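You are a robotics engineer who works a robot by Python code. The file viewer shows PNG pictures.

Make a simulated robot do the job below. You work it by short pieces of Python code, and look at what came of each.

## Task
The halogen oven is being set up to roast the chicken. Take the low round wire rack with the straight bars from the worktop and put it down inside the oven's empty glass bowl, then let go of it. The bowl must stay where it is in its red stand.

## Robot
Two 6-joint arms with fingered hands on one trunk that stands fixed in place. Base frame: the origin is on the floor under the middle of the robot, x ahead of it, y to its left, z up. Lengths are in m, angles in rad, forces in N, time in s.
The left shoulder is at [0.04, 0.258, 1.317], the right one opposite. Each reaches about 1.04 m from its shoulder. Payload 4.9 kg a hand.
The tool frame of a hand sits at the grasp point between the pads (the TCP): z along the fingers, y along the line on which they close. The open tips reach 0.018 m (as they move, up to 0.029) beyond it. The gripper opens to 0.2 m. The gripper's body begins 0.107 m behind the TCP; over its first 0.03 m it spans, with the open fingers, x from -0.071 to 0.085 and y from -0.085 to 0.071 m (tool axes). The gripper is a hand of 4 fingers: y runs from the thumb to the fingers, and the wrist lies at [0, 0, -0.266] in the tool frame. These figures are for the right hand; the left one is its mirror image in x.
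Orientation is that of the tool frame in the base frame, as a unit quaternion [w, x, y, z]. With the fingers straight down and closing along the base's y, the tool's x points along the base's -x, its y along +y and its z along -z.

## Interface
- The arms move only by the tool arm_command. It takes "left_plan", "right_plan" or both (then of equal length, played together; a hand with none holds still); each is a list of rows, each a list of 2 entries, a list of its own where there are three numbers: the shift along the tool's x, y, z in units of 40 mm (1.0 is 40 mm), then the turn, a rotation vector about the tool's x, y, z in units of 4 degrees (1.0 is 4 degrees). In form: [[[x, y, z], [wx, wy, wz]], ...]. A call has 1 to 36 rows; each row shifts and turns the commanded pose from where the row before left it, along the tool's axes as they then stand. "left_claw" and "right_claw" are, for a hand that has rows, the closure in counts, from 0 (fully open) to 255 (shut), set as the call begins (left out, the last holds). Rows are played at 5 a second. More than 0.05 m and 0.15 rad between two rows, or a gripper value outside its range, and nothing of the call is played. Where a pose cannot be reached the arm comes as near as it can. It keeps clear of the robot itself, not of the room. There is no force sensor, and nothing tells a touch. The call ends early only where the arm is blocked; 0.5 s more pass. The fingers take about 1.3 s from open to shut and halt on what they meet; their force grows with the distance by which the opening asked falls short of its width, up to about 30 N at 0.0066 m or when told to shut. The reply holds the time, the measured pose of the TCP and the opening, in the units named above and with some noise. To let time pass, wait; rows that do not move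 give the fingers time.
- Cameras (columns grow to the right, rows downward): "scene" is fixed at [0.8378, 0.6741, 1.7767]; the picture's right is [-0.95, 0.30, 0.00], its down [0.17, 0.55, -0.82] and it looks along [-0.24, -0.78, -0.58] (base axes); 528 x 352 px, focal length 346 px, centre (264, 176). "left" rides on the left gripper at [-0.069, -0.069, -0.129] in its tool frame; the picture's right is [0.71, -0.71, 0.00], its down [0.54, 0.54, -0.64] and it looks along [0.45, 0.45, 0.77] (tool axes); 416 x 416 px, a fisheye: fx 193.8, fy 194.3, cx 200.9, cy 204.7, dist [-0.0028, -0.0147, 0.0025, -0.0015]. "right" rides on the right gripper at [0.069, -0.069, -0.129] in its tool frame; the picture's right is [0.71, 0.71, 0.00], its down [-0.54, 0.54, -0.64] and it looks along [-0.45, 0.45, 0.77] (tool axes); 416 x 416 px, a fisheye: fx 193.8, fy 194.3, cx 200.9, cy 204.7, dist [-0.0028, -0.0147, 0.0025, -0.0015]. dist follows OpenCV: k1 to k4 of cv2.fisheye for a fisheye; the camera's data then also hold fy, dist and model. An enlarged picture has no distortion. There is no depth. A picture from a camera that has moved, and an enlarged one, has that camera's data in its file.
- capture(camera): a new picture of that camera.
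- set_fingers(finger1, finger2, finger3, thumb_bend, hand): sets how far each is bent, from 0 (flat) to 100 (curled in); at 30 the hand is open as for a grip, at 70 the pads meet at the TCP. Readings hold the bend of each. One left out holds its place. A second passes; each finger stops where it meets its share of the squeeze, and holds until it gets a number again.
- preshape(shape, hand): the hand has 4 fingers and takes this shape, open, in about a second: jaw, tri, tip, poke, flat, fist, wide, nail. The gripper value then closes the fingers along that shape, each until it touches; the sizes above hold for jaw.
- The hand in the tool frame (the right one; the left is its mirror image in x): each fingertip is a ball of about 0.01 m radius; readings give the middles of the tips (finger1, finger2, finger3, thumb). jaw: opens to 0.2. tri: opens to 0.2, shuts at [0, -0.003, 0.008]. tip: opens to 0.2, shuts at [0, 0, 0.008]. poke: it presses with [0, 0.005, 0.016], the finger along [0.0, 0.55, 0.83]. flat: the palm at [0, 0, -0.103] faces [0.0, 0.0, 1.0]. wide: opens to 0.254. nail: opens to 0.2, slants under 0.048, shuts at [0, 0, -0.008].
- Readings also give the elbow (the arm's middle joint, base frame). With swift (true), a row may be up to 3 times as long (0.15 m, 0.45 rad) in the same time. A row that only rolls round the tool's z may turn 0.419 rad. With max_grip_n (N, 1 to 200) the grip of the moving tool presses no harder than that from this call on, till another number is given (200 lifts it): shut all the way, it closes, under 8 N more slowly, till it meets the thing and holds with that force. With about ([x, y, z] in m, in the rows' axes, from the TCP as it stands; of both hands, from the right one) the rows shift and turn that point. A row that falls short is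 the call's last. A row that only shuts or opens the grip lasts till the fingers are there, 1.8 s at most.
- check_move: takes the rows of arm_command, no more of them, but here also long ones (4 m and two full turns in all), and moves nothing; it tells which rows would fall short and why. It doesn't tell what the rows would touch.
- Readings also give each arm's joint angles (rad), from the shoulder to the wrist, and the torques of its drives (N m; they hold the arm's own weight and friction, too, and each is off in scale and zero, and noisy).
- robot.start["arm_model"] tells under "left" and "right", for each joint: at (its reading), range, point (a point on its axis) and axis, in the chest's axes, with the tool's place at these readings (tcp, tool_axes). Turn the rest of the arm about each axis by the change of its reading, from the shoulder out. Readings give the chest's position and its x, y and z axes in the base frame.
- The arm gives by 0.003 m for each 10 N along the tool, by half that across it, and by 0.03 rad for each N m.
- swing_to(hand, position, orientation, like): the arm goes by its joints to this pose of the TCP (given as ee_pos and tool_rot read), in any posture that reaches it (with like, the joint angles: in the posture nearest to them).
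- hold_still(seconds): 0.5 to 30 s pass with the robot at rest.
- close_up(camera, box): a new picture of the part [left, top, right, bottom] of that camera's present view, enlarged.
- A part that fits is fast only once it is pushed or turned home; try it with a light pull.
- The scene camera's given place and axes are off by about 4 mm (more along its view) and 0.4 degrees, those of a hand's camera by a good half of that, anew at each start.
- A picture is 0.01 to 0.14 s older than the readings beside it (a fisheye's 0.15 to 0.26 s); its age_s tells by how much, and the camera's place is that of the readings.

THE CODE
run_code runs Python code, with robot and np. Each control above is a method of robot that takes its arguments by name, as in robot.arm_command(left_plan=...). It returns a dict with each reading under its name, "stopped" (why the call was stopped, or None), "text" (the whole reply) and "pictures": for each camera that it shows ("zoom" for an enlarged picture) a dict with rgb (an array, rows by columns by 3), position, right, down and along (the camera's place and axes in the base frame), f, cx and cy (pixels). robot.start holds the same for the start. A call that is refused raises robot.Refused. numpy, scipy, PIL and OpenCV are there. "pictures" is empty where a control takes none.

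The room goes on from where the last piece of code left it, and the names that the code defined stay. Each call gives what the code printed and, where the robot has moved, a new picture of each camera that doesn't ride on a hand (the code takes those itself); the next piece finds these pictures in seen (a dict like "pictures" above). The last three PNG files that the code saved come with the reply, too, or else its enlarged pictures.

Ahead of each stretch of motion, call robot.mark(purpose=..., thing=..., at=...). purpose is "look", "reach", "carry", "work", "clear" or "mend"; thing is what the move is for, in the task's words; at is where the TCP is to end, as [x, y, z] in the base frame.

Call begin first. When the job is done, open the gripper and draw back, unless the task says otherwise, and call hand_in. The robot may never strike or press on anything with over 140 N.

Request:
begin()

```text
The code runs in /workdir/runs/start0.
clock: 0.0
left_ee_pos: [0.3281, 0.3639, 1.2785]
left_tool_rot: [0.0, 0.0, 1.0, 0.001]
left_finger_gap: 0.1997
left_shape: jaw
left_bend: [30.0, 30.0, 30.0, 30.0]
left_fingertips: [[-0.1098, -0.0005, 0.0082], [0.0, 0.1103, 0.0084], [0.1107, 0.0003, 0.0077], [-0.0004, -0.1098, 0.0077]]
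left_joint angles: [0.419, 2.279, 0.0, 2.281, -1.333, 1.801, -1.613]
left_joint torques: [6.44, 11.41, -0.37, -8.49, 0.04, -0.17, -0.15]
left_elbow: [-0.0277, 0.5436, 1.5513]
right_ee_pos: [0.3531, -0.3987, 1.2787]
right_tool_rot: [-0.001, 0.209, 0.978, -0.001]
right_finger_gap: 0.1999
right_shape: jaw
right_bend: [30.0, 30.0, 30.0, 30.0]
right_fingertips: [[0.1092, -0.0002, 0.0082], [0.0004, 0.1092, 0.0084], [-0.1087, 0.0, 0.0079], [0.0002, -0.1096, 0.0078]]
right_joint angles: [0.396, 2.133, 0.0, 2.194, -1.532, 1.95, 1.874]
right_joint torques: [7.57, 15.32, -0.06, -7.8, -0.07, -0.05, 0.23]
right_elbow: [-0.0049, -0.5739, 1.5116]
chest position: [-0.0001, 0.0004, 1.3172]
chest axes: [[1.0, 0.0, 0.0], [0.0, 1.0, 0.0], [0.0, 0.0, 1.0]]
at 0 s; pictures: scene
```

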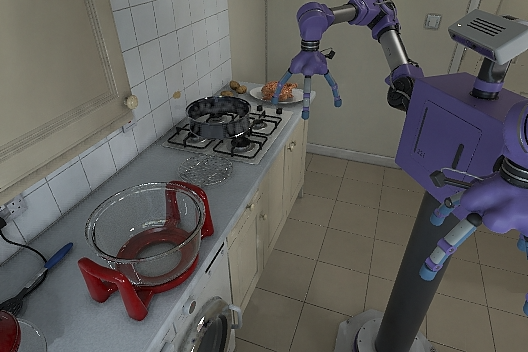

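```python
import pickle
from PIL import Image
print(robot.start.keys())
print(robot.start["arm_model"])
def save(p,name,scale=1):
    im=Image.fromarray(p['rgb'])
    if scale!=1: im=im.resize((int(im.width*scale),int(im.height*scale)),Image.LANCZOS)
    im.save(name)
def info(p): return {k:(v if k!='rgb' else v.shape) for k,v in p.items()}
s0=robot.start['pictures']['scene']; print(info(s0))
z=robot.close_up(camera='scene',box=[160,130,260,200])['pictures']['zoom']; print(info(z)); save(z,'z1.png')
z2=robot.close_up(camera='scene',box=[60,160,240,330])['pictures']['zoom']; print(info(z2)); save(z2,'z2.png')
z3=robot.close_up(camera='scene',box=[150,70,320,200])['pictures']['zoom']; print(info(z3)); save(z3,'z3.png')
```

```text
dict_keys(['stopped', 'text', 'clock', 'left_ee_pos', 'left_tool_rot', 'left_finger_gap', 'left_shape', 'left_bend', 'left_fingertips', 'left_joint angles', 'left_joint torques', 'left_elbow', 'right_ee_pos', 'right_tool_rot', 'right_finger_gap', 'right_shape', 'right_bend', 'right_fingertips', 'right_joint angles', 'right_joint torques', 'right_elbow', 'chest position', 'chest axes', 'pictures', 'arm_model'])
{'left': {'at': [0.41905, 2.27853, 0.0, 2.2808, -1.33308, 1.80153, -1.61338], 'range': [[-1.15192, 2.96706], [-0.40143, 2.56563], [0.0, 0.0], [0.03491, 2.51327], [-2.86234, 2.86234], [-2.86234, 2.86234], [-3.00197, 3.00197]], 'point': [[0.04, 0.1816, 0.0], [0.04, 0.2581, 0.0], [0.0104, 0.3432, 0.0665], [-0.0288, 0.5416, 0.235], [0.0943, 0.4974, 0.2484], [0.3284, 0.3635, 0.2271], [0.3284, 0.3635, 0.1721]], 'axis': [[0.0, -1.0, 0.0], [0.9135, 0.0, 0.4068], [0.0, 0.0, 0.0], [0.3091, 0.6502, -0.6941], [-0.8652, 0.4952, 0.0786], [-0.0374, 0.8652, 0.5001], [-0.0001, 0.0001, 1.0]], 'slides': [False, False, False, False, False, False, False], 'tcp':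 [0.3284, 0.3634, -0.0386], 'tool_axes': [[-1.0, -0.0006, -0.0001], [-0.0006, 1.0, -0.0001], [0.0001, -0.0001, -1.0]]}, 'right': {'at': [0.39619, 2.13209, 0.0, 2.19388, -1.53188, 1.94918, 1.87466], 'range': [[-1.15192, 2.96706], [-0.40143, 2.56563], [0.0, 0.0], [0.03491, 2.51327], [-2.86234, 2.86234], [-2.86234, 2.86234], [-3.00197, 3.00197]], 'point': [[0.04, -0.1817, 0.0], [0.04, -0.2581, 0.0], [0.017, -0.3529, 0.055], [-0.0064, -0.574, 0.1959], [0.1164, -0.5337, 0.2197], [0.3515, -0.4, 0.227], [0.3515, -0.4, 0.172]], 'axis': [[0.0, -1.0, 0.0], [-0.9225, 0.0, -0.386], [0.0, 0.0, 0.0], [-0.3267, 0.5323, 0.781], [0.869, 0.494, 0.0269], [0.1022, 0.8599, -0.5001], [0.0001, 0.0, -1.0]], 'slides': [False, False, False, False, False, False, False], 'tcp': [0.3515, -0.4, -0.0387], 'tool_axes': [[-0.9122, 0.4097, -0.0001], [0.4097, 0.9122, 0.0001], [0.0001, 0.0, -1.0]]}}
{'position': array([0.8378, 0.6741, 1.7767]), 'right': array([-0.955 ,  0.2965,  0.    ]), 'down': array([ 0.1715,  0.5525, -0.8157]), 'along': array([-0.2419, -0.779 , -0.5785]), 'f': 346.4, 'cx': 264.0, 'cy': 176.0, 'age_s': 0.081, 'rgb': (352, 528, 3)}
{'position': array([0.8378, 0.6741, 1.7767]), 'right': array([-0.955 ,  0.2965,  0.    ]), 'down': array([ 0.1715,  0.5525, -0.8157]), 'along': array([-0.2419, -0.779 , -0.5785]), 'f': 1741.9, 'cx': 535.5, 'cy': 231.3, 'age_s': 0.081, 'rgb': (352, 528, 3)}
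{'position': array([0.8378, 0.6741, 1.7767]), 'right': array([-0.955 ,  0.2965,  0.    ]), 'down': array([ 0.1715,  0.5525, -0.8157]), 'along': array([-0.2419, -0.779 , -0.5785]), 'f': 717.2, 'cx': 500.0, 'cy': 33.1, 'age_s': 0.081, 'rgb': (352, 528, 3)}
{'position': array([0.8378, 0.6741, 1.7767]), 'right': array([-0.955 ,  0.2965,  0.    ]), 'down': array([ 0.1715,  0.5525, -0.8157]), 'along': array([-0.2419, -0.779 , -0.5785]), 'f': 937.9, 'cx': 342.5, 'cy': 287.0, 'age_s': 0.081, 'rgb': (352, 528, 3)}
at 0 s; pictures: z1.png, z2.png, z3.png
```

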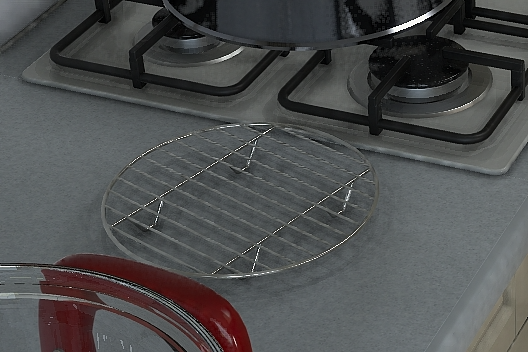

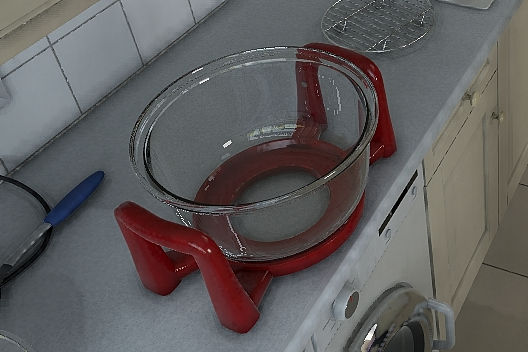

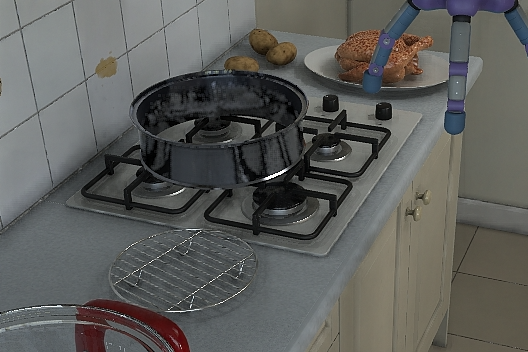

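```python
L=robot.capture(camera='left')['pictures']['left']; print(info(L)); save(L,'L.png',2)
R=robot.capture(camera='right')['pictures']['right']; print(info(R)); save(R,'R.png',2)
S=robot.capture(camera='scene')['pictures']['scene']; save(S,'S.png',2.5)
```

```text
{'position': array([0.3972, 0.2944, 1.4075]), 'right': array([-7.066e-01, -7.076e-01, -3.000e-04]), 'down': array([-0.542 ,  0.541 ,  0.6432]), 'along': array([-0.455 ,  0.4545, -0.7657]), 'f': 193.8, 'cx': 200.9, 'cy': 204.7, 'fy': 194.3, 'dist': array([-0.0028, -0.0147,  0.0025, -0.0015]), 'model': 'fisheye', 'age_s': 0.244, 'rgb': (416, 416, 3)}
{'position': array([ 0.2609, -0.4349,  1.4074]), 'right': array([-3.552e-01,  9.348e-01, -3.000e-04]), 'down': array([0.7162, 0.2724, 0.6426]), 'along': array([ 0.6008,  0.228 , -0.7662]), 'f': 193.8, 'cx': 200.9, 'cy': 204.7, 'fy': 194.3, 'dist': array([-0.0028, -0.0147,  0.0025, -0.0015]), 'model': 'fisheye', 'age_s': 0.172, 'rgb': (416, 416, 3)}
at 0 s; pictures: L.png, R.png, S.png
```

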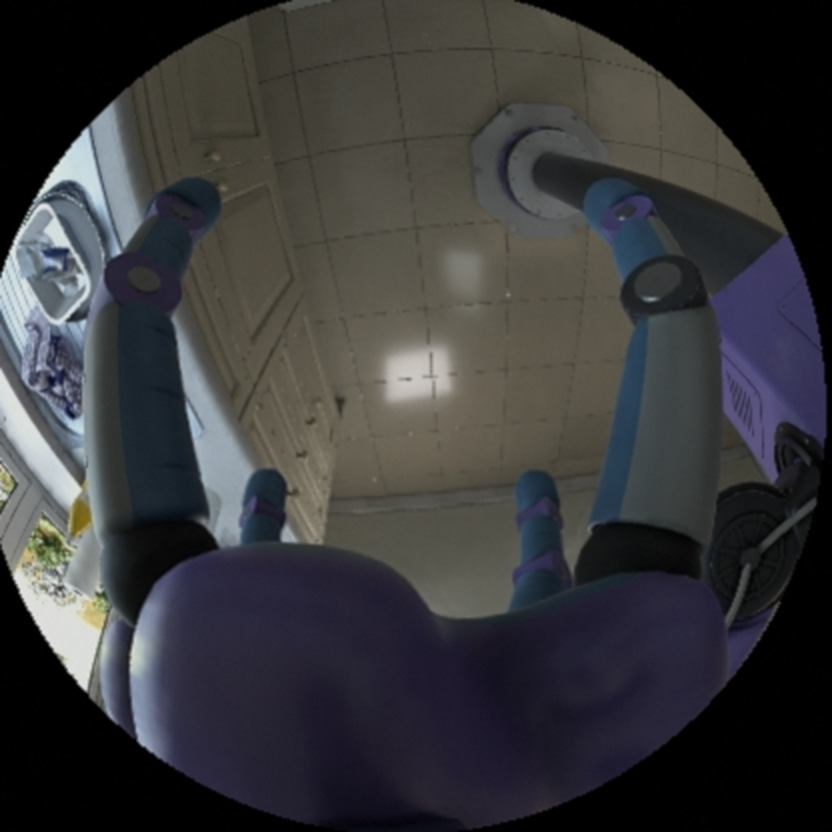

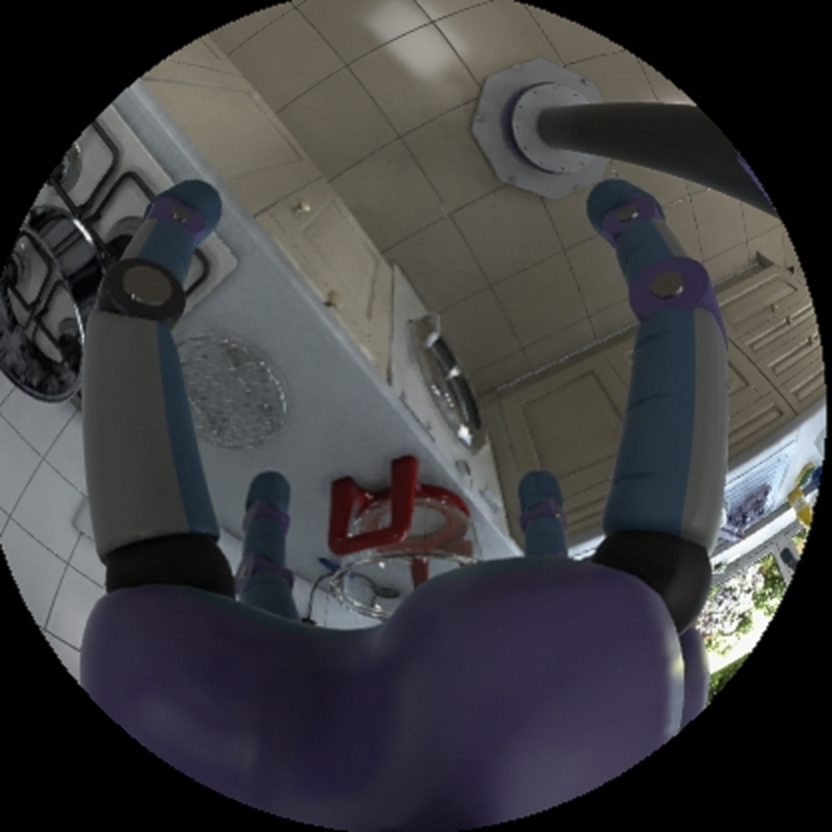

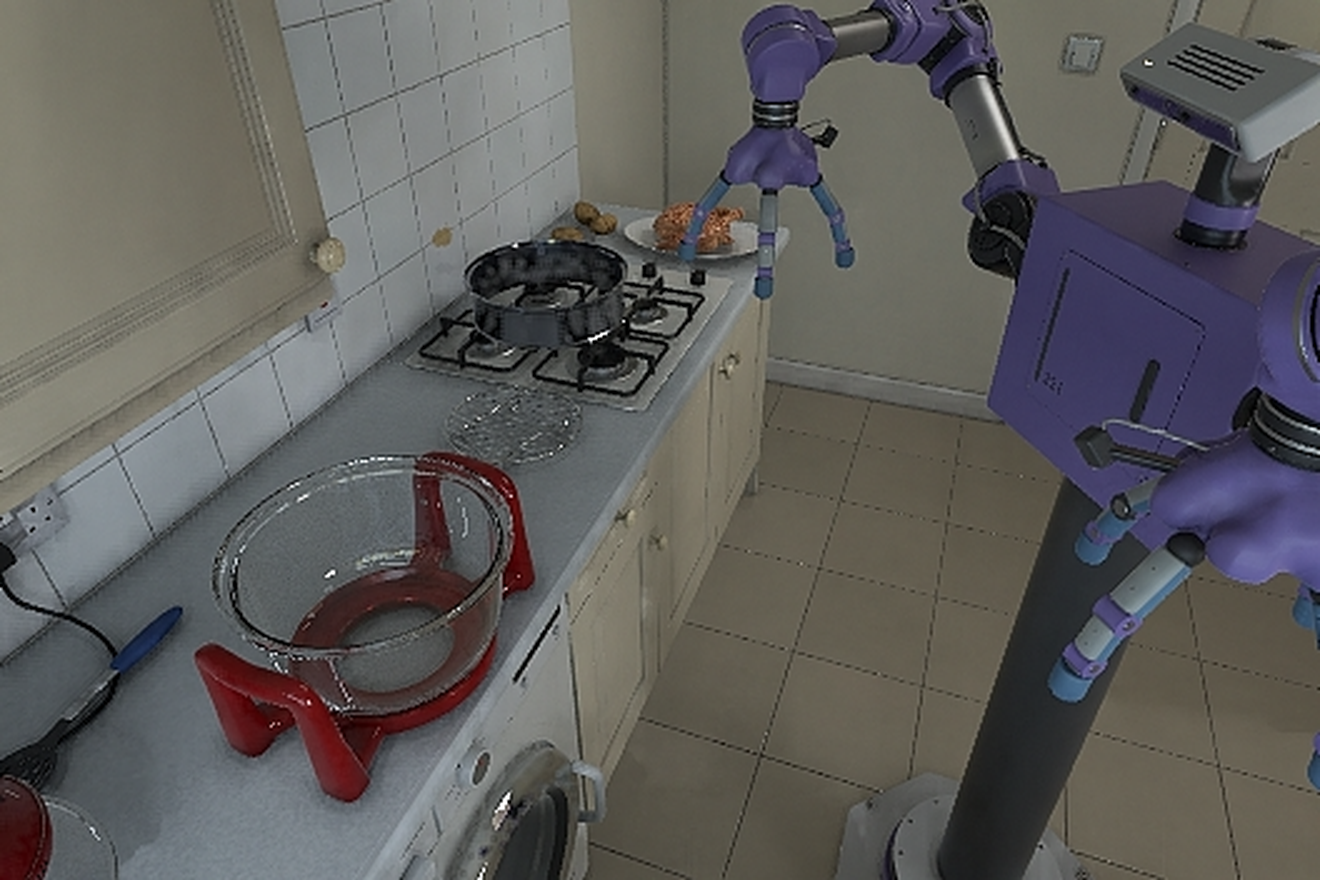

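```python
zr=robot.close_up(camera='right',box=[80,155,160,235])['pictures']['zoom']; print(info(zr)); save(zr,'z1.png',2)
zb=robot.close_up(camera='right',box=[140,215,260,335])['pictures']['zoom']; print(info(zb)); save(zb,'z2.png',2)
z4=robot.close_up(camera='scene',box=[0,230,130,352])['pictures']['zoom']; save(z4,'z3.png',2)
```

```text
{'position': array([ 0.2609, -0.4349,  1.4074]), 'right': array([-3.552e-01,  9.348e-01, -3.000e-04]), 'down': array([0.7162, 0.2724, 0.6426]), 'along': array([ 0.6008,  0.228 , -0.7662]), 'f': 785.8, 'cx': 584.3, 'cy': 256.0, 'age_s': 0.172, 'rgb': (416, 416, 3)}
{'position': array([ 0.2609, -0.4349,  1.4074]), 'right': array([-3.552e-01,  9.348e-01, -3.000e-04]), 'down': array([0.7162, 0.2724, 0.6426]), 'along': array([ 0.6008,  0.228 , -0.7662]), 'f': 531.9, 'cx': 211.2, 'cy': -28.3, 'age_s': 0.172, 'rgb': (416, 416, 3)}
at 0 s; pictures: z1.png, z2.png, z3.png
```

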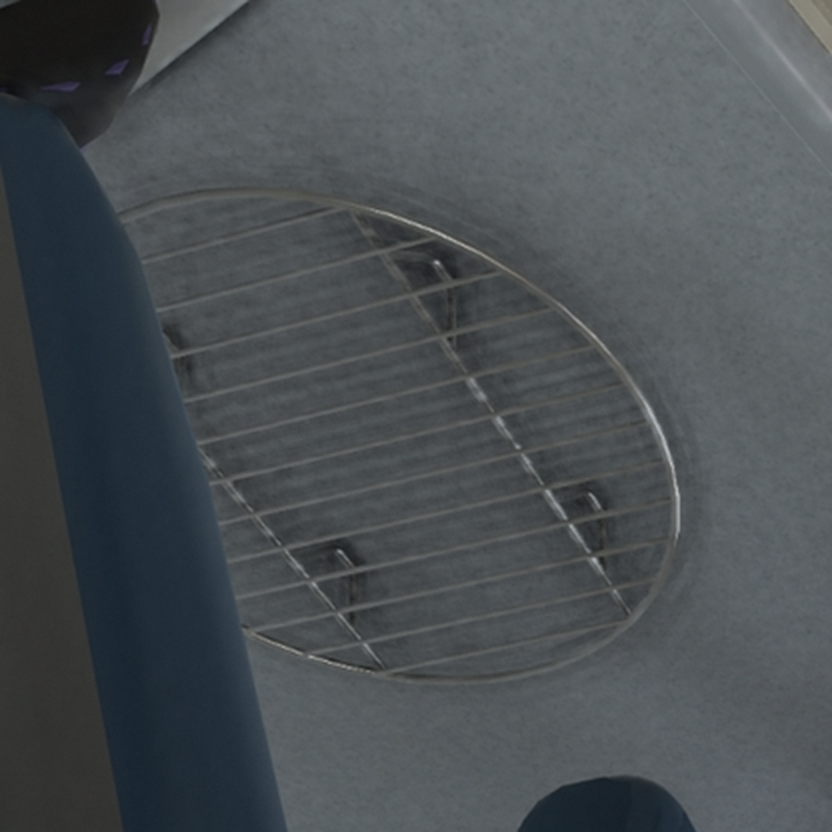

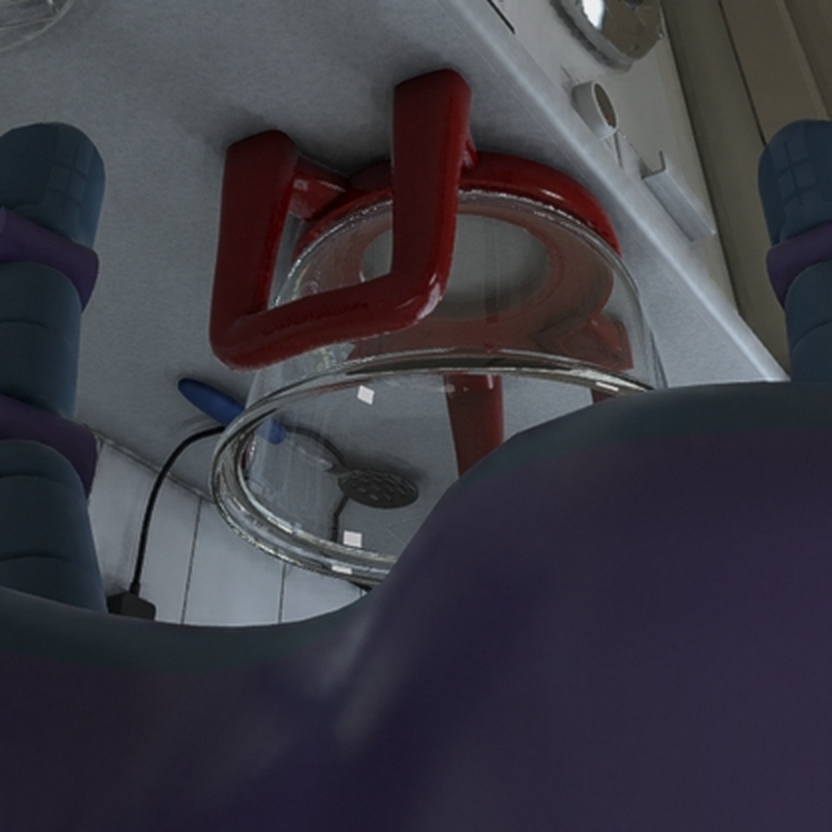

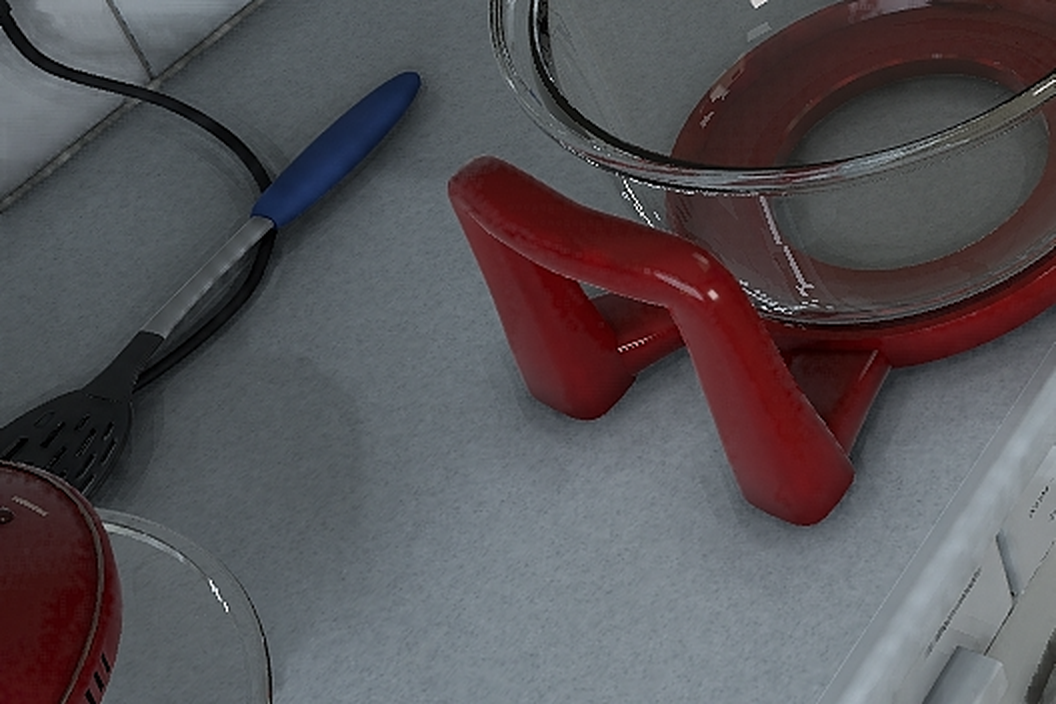

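```python
import cv2
from scipy.optimize import least_squares
from scipy.spatial.transform import Rotation as Rot
def ray(p,u,v):
    x=(u-p['cx'])/p['f']; y=(v-p['cy'])/p.get('fy',p['f'])
    if p.get('model')=='fisheye':
        q=cv2.fisheye.undistortPoints(np.array([[[x,y]]],float),np.eye(3),np.array(p['dist'],float))[0,0]; x,y=q
    d=x*np.array(p['right'])+y*np.array(p['down'])+np.array(p['along'])
    return np.array(p['position']),d/np.linalg.norm(d)
def proj(p,P):
    P=np.atleast_2d(P)-np.array(p['position'])
    X=P@np.array(p['right']);Y=P@np.array(p['down']);Z=P@np.array(p['along'])
    if p.get('model')=='fisheye':
        r=np.hypot(X,Y); th=np.arctan2(r,Z); k=p['dist']
        td=th*(1+k[0]*th**2+k[1]*th**4+k[2]*th**6+k[3]*th**8)
        return np.c_[p['cx']+p['f']*td*X/r,p['cy']+p['fy']*td*Y/r]
    return np.c_[p['cx']+p['f']*X/Z,p['cy']+p.get('fy',p['f'])*Y/Z]
def tri(*obs):
    A=np.zeros((3,3));b=np.zeros(3);rs=[]
    for p,u,v in obs:
        o,d=ray(p,u,v);M=np.eye(3)-np.outer(d,d);A+=M;b+=M@o;rs.append((o,M))
    X=np.linalg.solve(A,b)
    return X,[round(float(np.linalg.norm(M@(X-o))),4) for o,M in rs]
def onz(p,u,v,zz):
    o,d=ray(p,u,v);return o+d*(zz-o[2])/d[2]
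np.set_printoptions(precision=4,suppress=True)
for n,a,b in [('B-',(369,170),(350,207)),('B+',(212,275),(632,617)),('A+',(112,226),(384,668)),('fB-',(342,211),(437,262)),('fB+',(252,273),(592,495)),('fA+',(150,228),(340,551))]:
    print(n,tri((z,*a),(zr,b[0]/2,b[1]/2)))
save(z,'z1.png',2.5); save(z2,'z2.png',2.5)
```

```text
B- (array([ 0.5997, -0.5973,  0.9351]), [0.004, 0.004])
B+ (array([ 0.7555, -0.4799,  0.9381]), [0.004, 0.004])
A+ (array([ 0.8245, -0.574 ,  0.9374]), [0.0035, 0.0035])
fB- (array([ 0.6298, -0.5756,  0.9113]), [0.0036, 0.0036])
fB+ (array([ 0.7205, -0.5083,  0.9117]), [0.0036, 0.0036])
fA+ (array([ 0.7929, -0.6041,  0.9082]), [0.0034, 0.0034])
at 0 s; pictures: z1.png, z2.png
```

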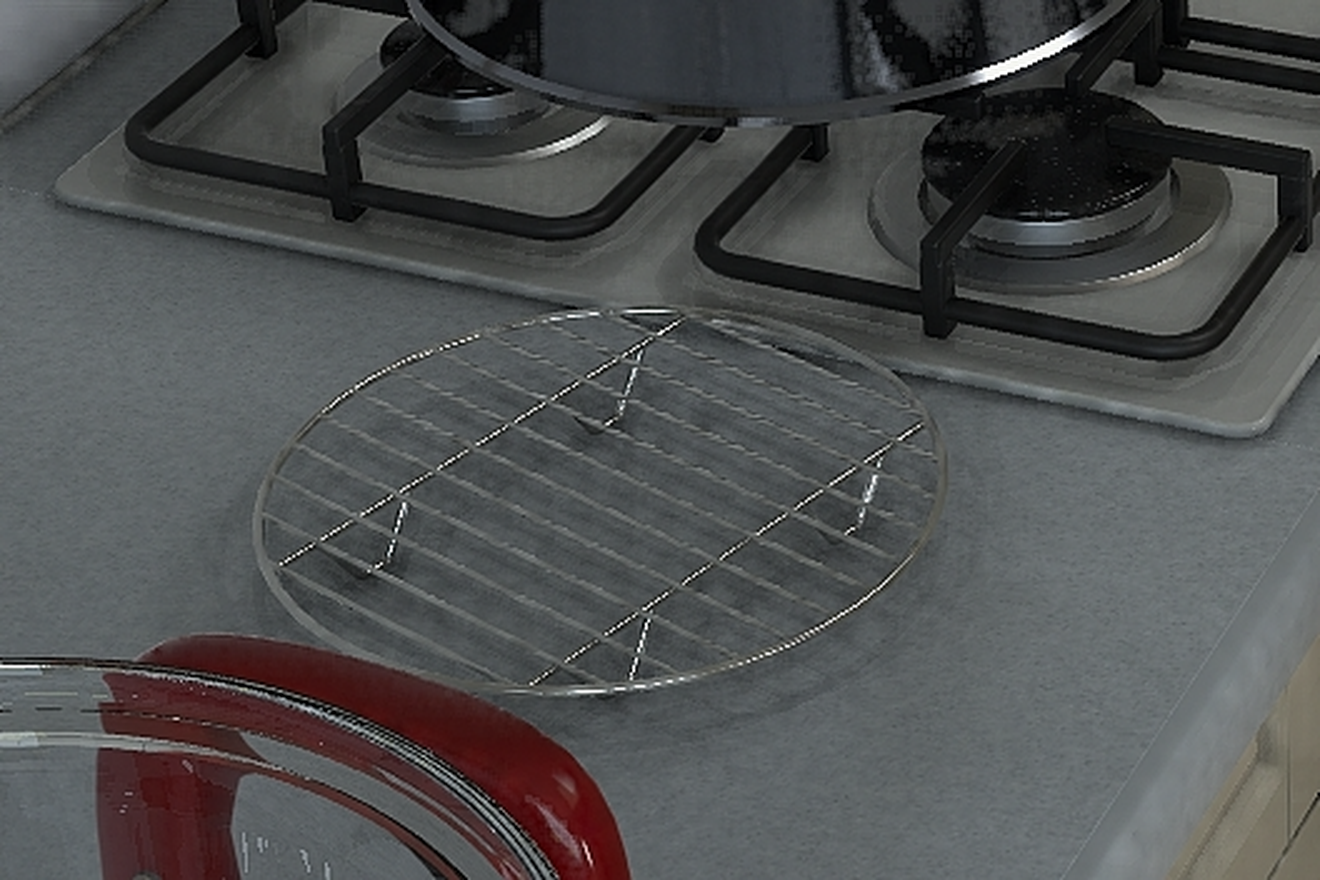

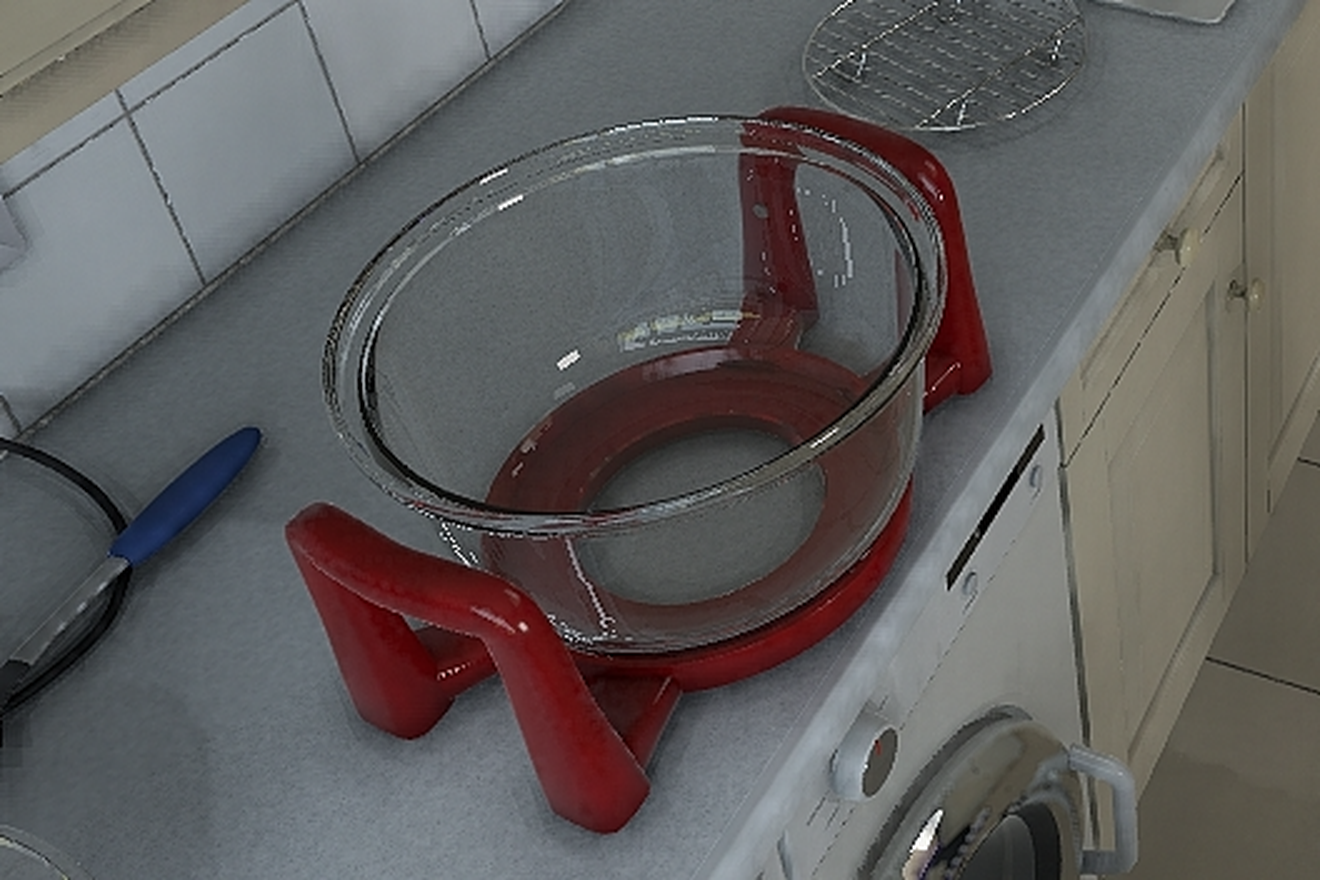

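```python
zA=robot.close_up(camera='scene',box=[76,174,164,233])['pictures']['zoom']; save(zA,'z1.png',2.5)
zB=robot.close_up(camera='scene',box=[134,176,222,235])['pictures']['zoom']; save(zB,'z2.png',2.5)
zC=robot.close_up(camera='scene',box=[100,220,210,295])['pictures']['zoom']; save(zC,'z3.png',2.5)
```

```text
at 0 s; pictures: z1.png, z2.png, z3.png
```

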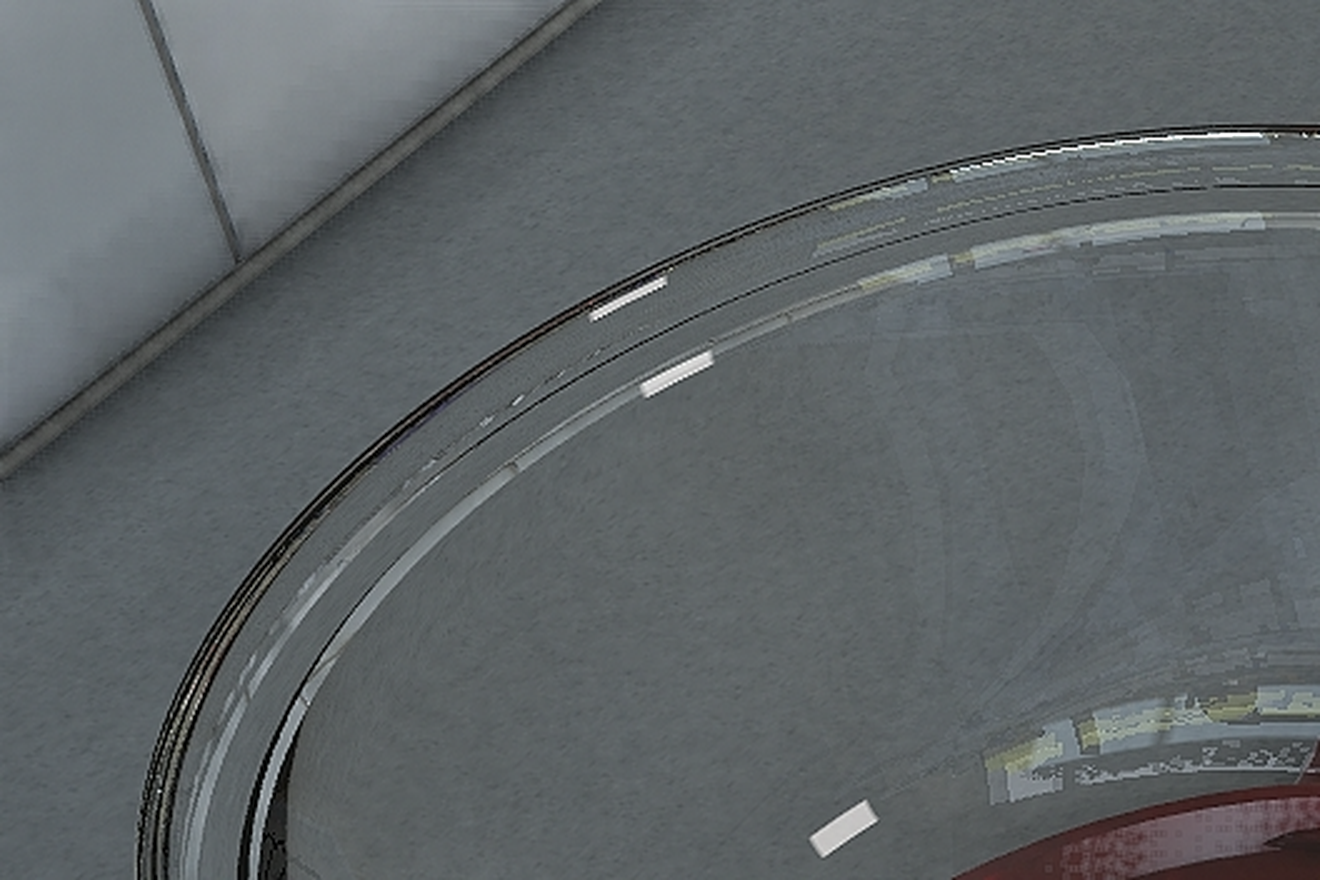

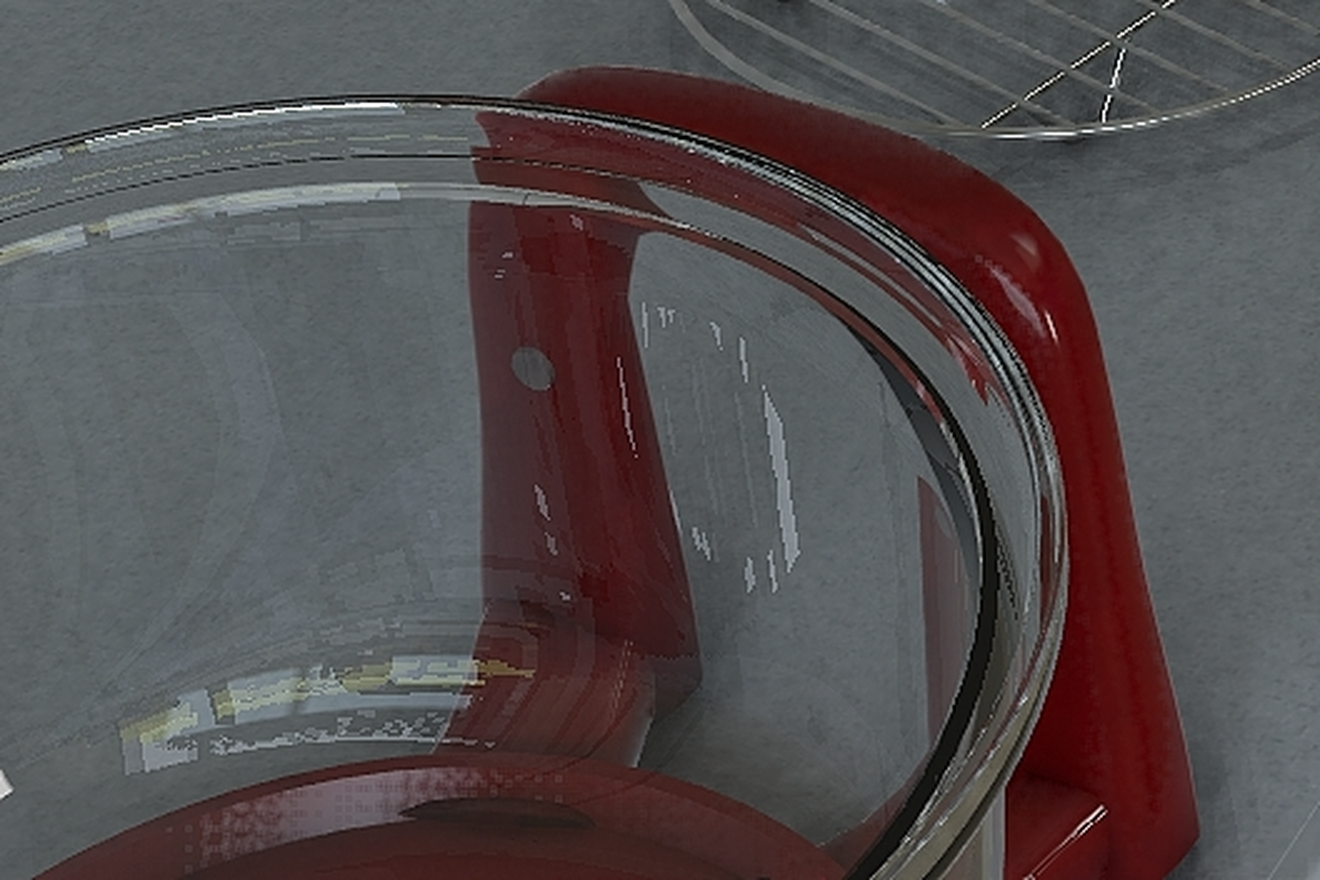

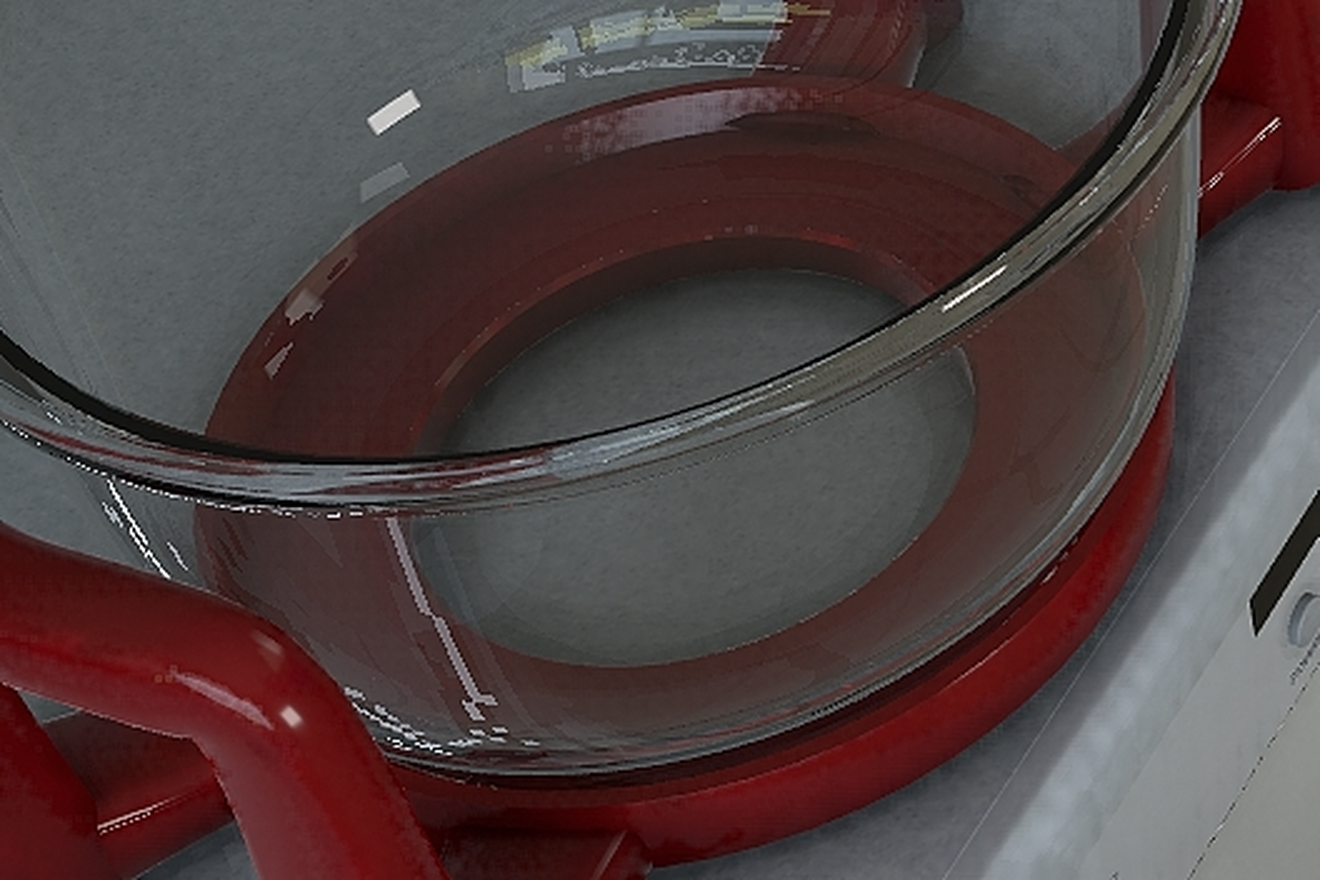

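```python
def fitcircle(obs,x0,fixz=None):
    def res(x):
        zz=x[2] if fixz is None else fixz
        r=[]
        for p,u,v in obs:
            P=onz(p,u,v,zz); r.append(np.hypot(P[0]-x[0],P[1]-x[1])-x[3])
        return np.array(r)
    s=least_squares(res,x0); 
    if fixz is not None: s.x[2]=fixz
    return s.x,np.abs(s.fun).max()
def O(p,sc,pts): return [(p,(u+.5)/sc-.5,(v+.5)/sc-.5) for u,v in pts]
ring_s=O(z,2.5,[(257,525),(275,465),(330,408),(420,357),(520,324),(640,310),(760,322),(860,357),(925,412),(942,465),(925,540),(860,601),(760,655),(640,686),(540,691),(330,638),(280,592)])
ring_r=O(zr,2,[(125,217),(230,192),(350,206),(450,240),(550,300),(620,372),(665,455),(676,520),(660,580),(600,645),(520,675),(440,681),(340,665),(250,632)])
print('ring both',fitcircle(ring_s+ring_r,[.7,-.6,.94,.115]))
for zz in (.93,.94):
    print(fitcircle(ring_s,[.7,-.6,.94,.115],zz),fitcircle(ring_r,[.7,-.6,.94,.115],zz))
rim_s=O(zA,2.5,[(137,860),(160,730),(240,590),(380,437),(560,308),(760,216),(1000,146),(1230,125)])+O(zB,2.5,[(390,94),(600,112),(800,172),(950,272),(1040,400),(1069,550),(1040,720)])+O(zC,2.5,[(1100,245),(900,372),(700,450),(500,497),(330,506),(150,478)])
rim_r=O(zb,2,[(207,480),(222,430),(280,386),(360,360),(470,348),(560,355),(640,376),(235,535),(300,568),(360,586)])
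print('rim both',fitcircle(rim_s+rim_r,[.7,-.1,1.1,.16]))
for zz in (1.08,1.10,1.12):
    print(fitcircle(rim_s,[.7,-.1,1.1,.16],zz),fitcircle(rim_r,[.7,-.1,1.1,.16],zz))
step_s=O(zA,2.5,[(256,860),(300,710),(400,568),(520,462),(680,372),(900,273),(1100,233),(1260,219)])+O(zB,2.5,[(400,189),(600,205),(780,275),(900,375),(965,480),(980,600),(930,770)])
for zz in (1.07,1.08,1.09,1.10): print('step',fitcircle(step_s,[.7,-.1,1.1,.16],zz))
hole=O(zC,2.5,[(440,385),(520,305),(640,255),(760,236),(860,250),(975,400),(940,515),(850,600),(740,650),(630,666),(520,650)])
for zz in (.92,.93,.94,.95,.96): print('hole',fitcircle(hole,[.7,-.1,1.1,.16],zz))
outer=O(zC,2.5,[(205,430),(270,315),(400,200),(560,115),(700,82),(820,74),(950,95),(1060,155)])
for zz in (.93,.94,.95,.96,.97): print('standring',fitcircle(outer,[.7,-.1,1.1,.16],zz))
```

```text
ring both (array([ 0.7146, -0.5849,  0.9371,  0.1155]), np.float64(0.005557057388305864))
(array([ 0.711, -0.593,  0.93 ,  0.117]), np.float64(0.0013978886182267197)) (array([ 0.7247, -0.5924,  0.93  ,  0.1184]), np.float64(0.0005302050437611533))
(array([ 0.7125, -0.5781,  0.94  ,  0.1156]), np.float64(0.0013813739819220072)) (array([ 0.715 , -0.5891,  0.94  ,  0.1159]), np.float64(0.0005191007427830657))
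rim both (array([ 0.94  , -0.147 ,  1.0957,  0.1731]), np.float64(0.01654847073434723))
(array([ 0.9413, -0.1649,  1.08  ,  0.1742]), np.float64(0.004798499004814133)) (array([ -215.4667, -2019.1542,     1.08  ,  2030.4988]), np.float64(0.1120564113493856))
(array([ 0.9383, -0.1409,  1.1   ,  0.1692]), np.float64(0.004660783771844729)) (array([ 0.934 , -0.1423,  1.1   ,  0.1812]), np.float64(0.004701018465551626))
(array([ 0.9354, -0.1168,  1.12  ,  0.1642]), np.float64(0.004523011777530256)) (array([ 0.8902, -0.1613,  1.12  ,  0.1694]), np.float64(0.004395190360888979))
step (array([ 0.9413, -0.1643,  1.07  ,  0.1527]), np.float64(0.0027455088215401213))
step (array([ 0.9398, -0.1525,  1.08  ,  0.1506]), np.float64(0.0027066437240528818))
step (array([ 0.9383, -0.1406,  1.09  ,  0.1484]), np.float64(0.0026677940594519722))
step (array([ 0.9369, -0.1287,  1.1   ,  0.1462]), np.float64(0.002628941226851672))
hole (array([-438.864 ,  -86.1128,    0.92  ,  448.1203]), np.float64(0.06668707664078966))
hole (array([ 0.9385, -0.1398,  0.93  ,  0.076 ]), np.float64(0.001635651944629557))
hole (array([ 0.9373, -0.1302,  0.94  ,  0.0751]), np.float64(0.001616364477377008))
hole (array([ 0.9361, -0.1206,  0.95  ,  0.0742]), np.float64(0.0015970188444262151))
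hole (array([ 0.9349, -0.111 ,  0.96  ,  0.0733]), np.float64(0.0015777125890125143))
standring (array([ 0.9392, -0.1544,  0.93  ,  0.1279]), np.float64(0.0010826170544273594))
standring (array([ 0.938 , -0.1446,  0.94  ,  0.1264]), np.float64(0.001069823238844858))
standring (array([ 0.9368, -0.1348,  0.95  ,  0.1249]), np.float64(0.0010570320822513024))
standring (array([ 0.9356, -0.1251,  0.96  ,  0.1233]), np.float64(0.0010442498528959038))
standring (array([ 0.9345, -0.1153,  0.97  ,  0.1218]), np.float64(0.0010314733758325367))
at 0 s; pictures: none, as the robot has not moved
```

```python
h1=robot.close_up(camera='scene',box=[255,0,365,125])['pictures']['zoom']; save(h1,'z1.png',2.5); print(info(h1))
h2=robot.close_up(camera='right',box=[50,80,130,160])['pictures']['zoom']; save(h2,'z2.png',2)
h3=robot.close_up(camera='scene',box=[405,160,528,325])['pictures']['zoom']; save(h3,'z3.png',2.5)
```

```text
{'position': array([0.8378, 0.6741, 1.7767]), 'right': array([-0.955 ,  0.2965,  0.    ]), 'down': array([ 0.1715,  0.5525, -0.8157]), 'along': array([-0.2419, -0.779 , -0.5785]), 'f': 975.5, 'cx': 134.5, 'cy': 495.6, 'age_s': 0.081, 'rgb': (352, 528, 3)}
at 0 s; pictures: z1.png, z2.png, z3.png
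```

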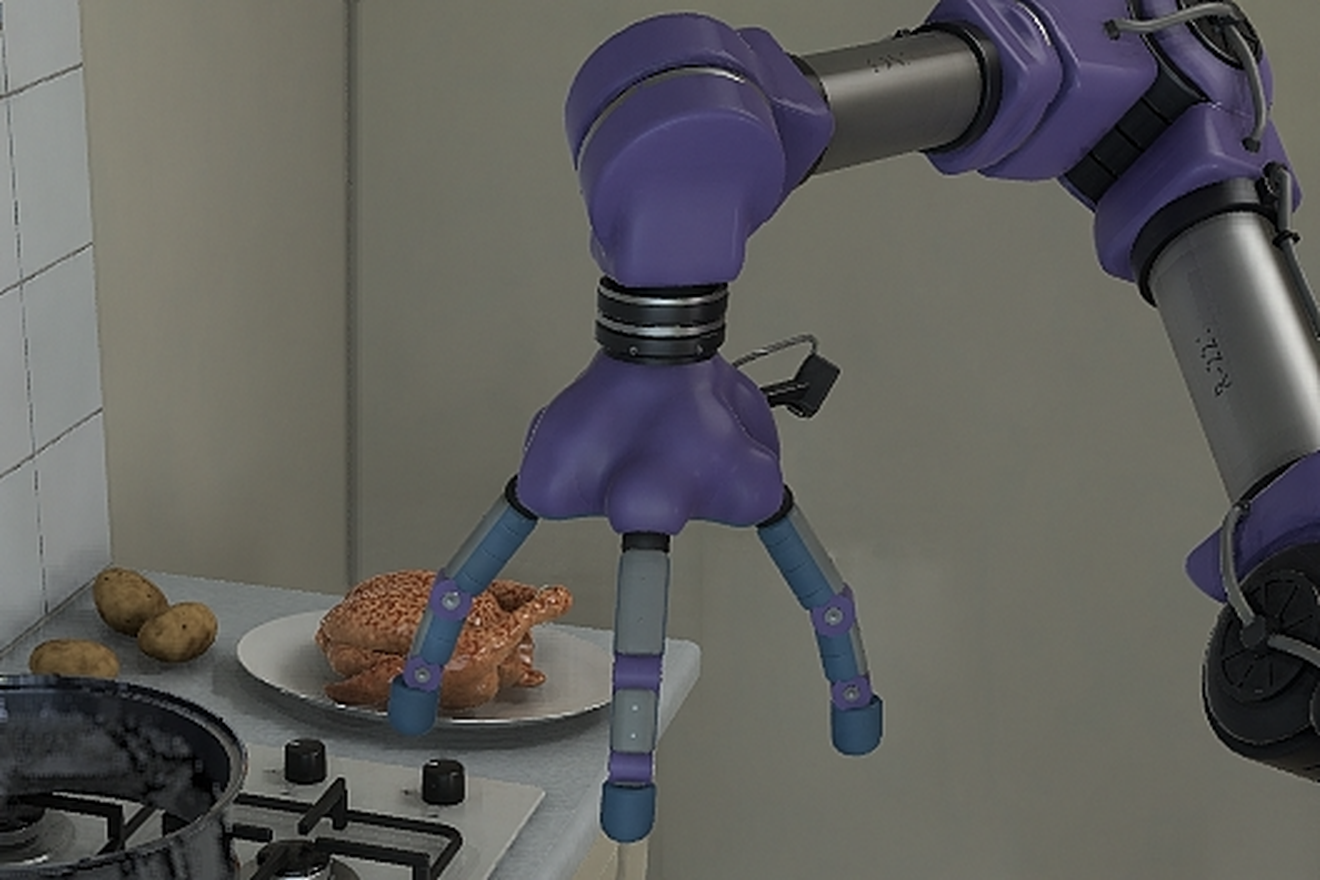

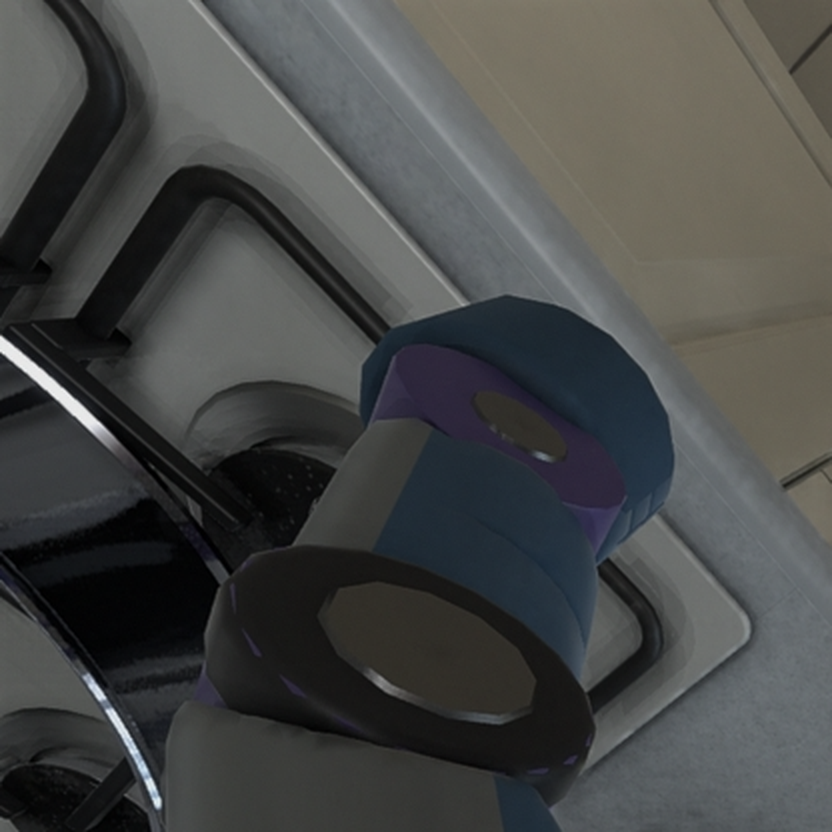

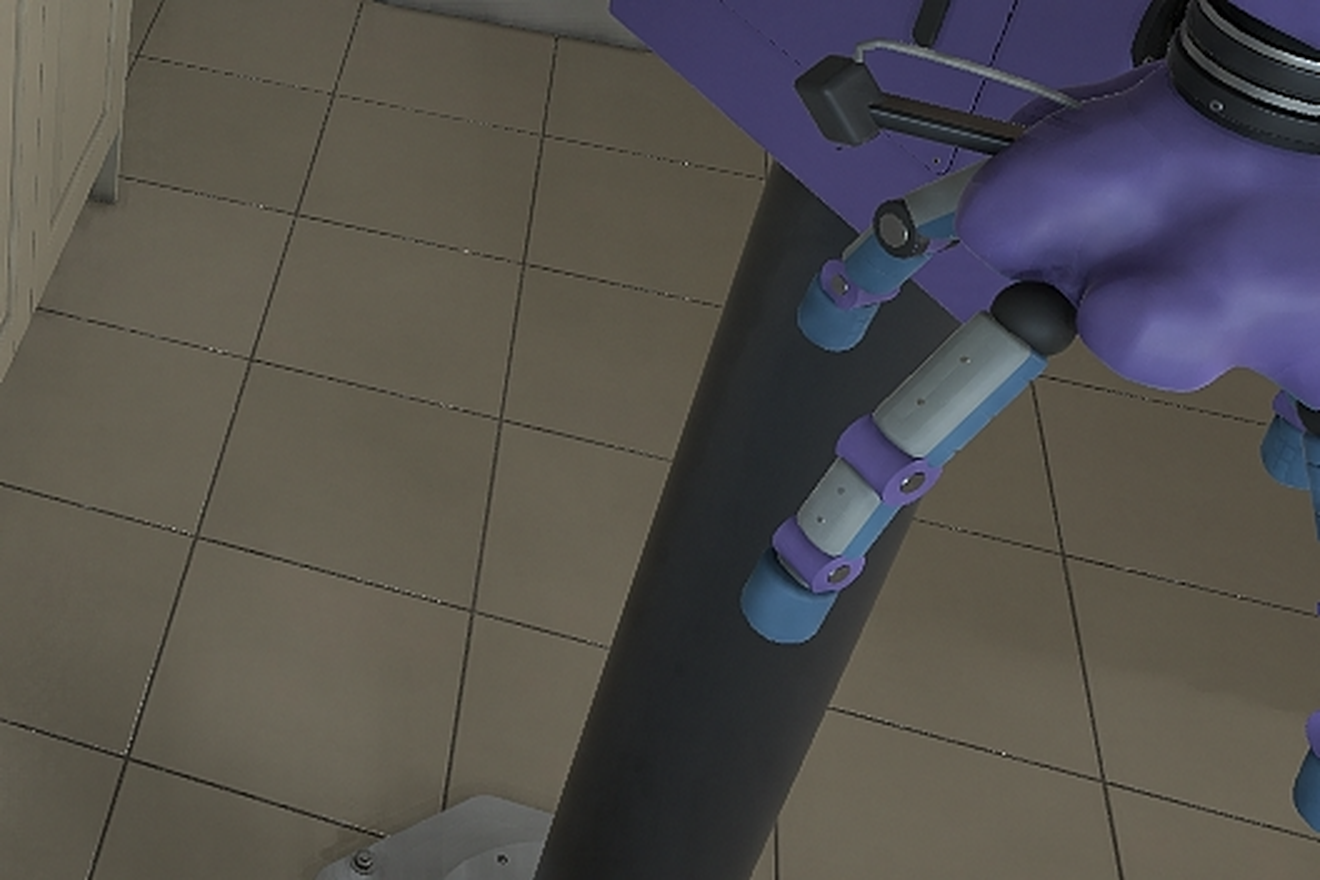

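```python
def rect(p,c,zz,half=0.14,n=1120,ang=0):
    g=(np.arange(n)-n/2+.5)*2*half/n
    A,B=np.meshgrid(g,-g)
    ca,sa=np.cos(ang),np.sin(ang)
    P=np.c_[c[0]+ca*A.ravel()-sa*B.ravel(),c[1]+sa*A.ravel()+ca*B.ravel(),np.full(n*n,zz)]
    uv=proj(p,P).astype(np.float32)
    return cv2.remap(p['rgb'],uv[:,0].reshape(n,n),uv[:,1].reshape(n,n),cv2.INTER_CUBIC)
def stretch(im):
    im=im.astype(float); lo,hi=np.percentile(im[im>5],[8,99.5]); return np.clip((im-lo)/(hi-lo)*255,0,255).astype(np.uint8)
ang=np.radians(-53.5)
Image.fromarray(stretch(rect(zr,(0.718,-0.590),0.937,ang=ang))).save('z1.png')
Image.fromarray(stretch(rect(z,(0.712,-0.5826),0.937,ang=ang))).save('z2.png')
```

```text
at 0 s; pictures: z1.png, z2.png
```

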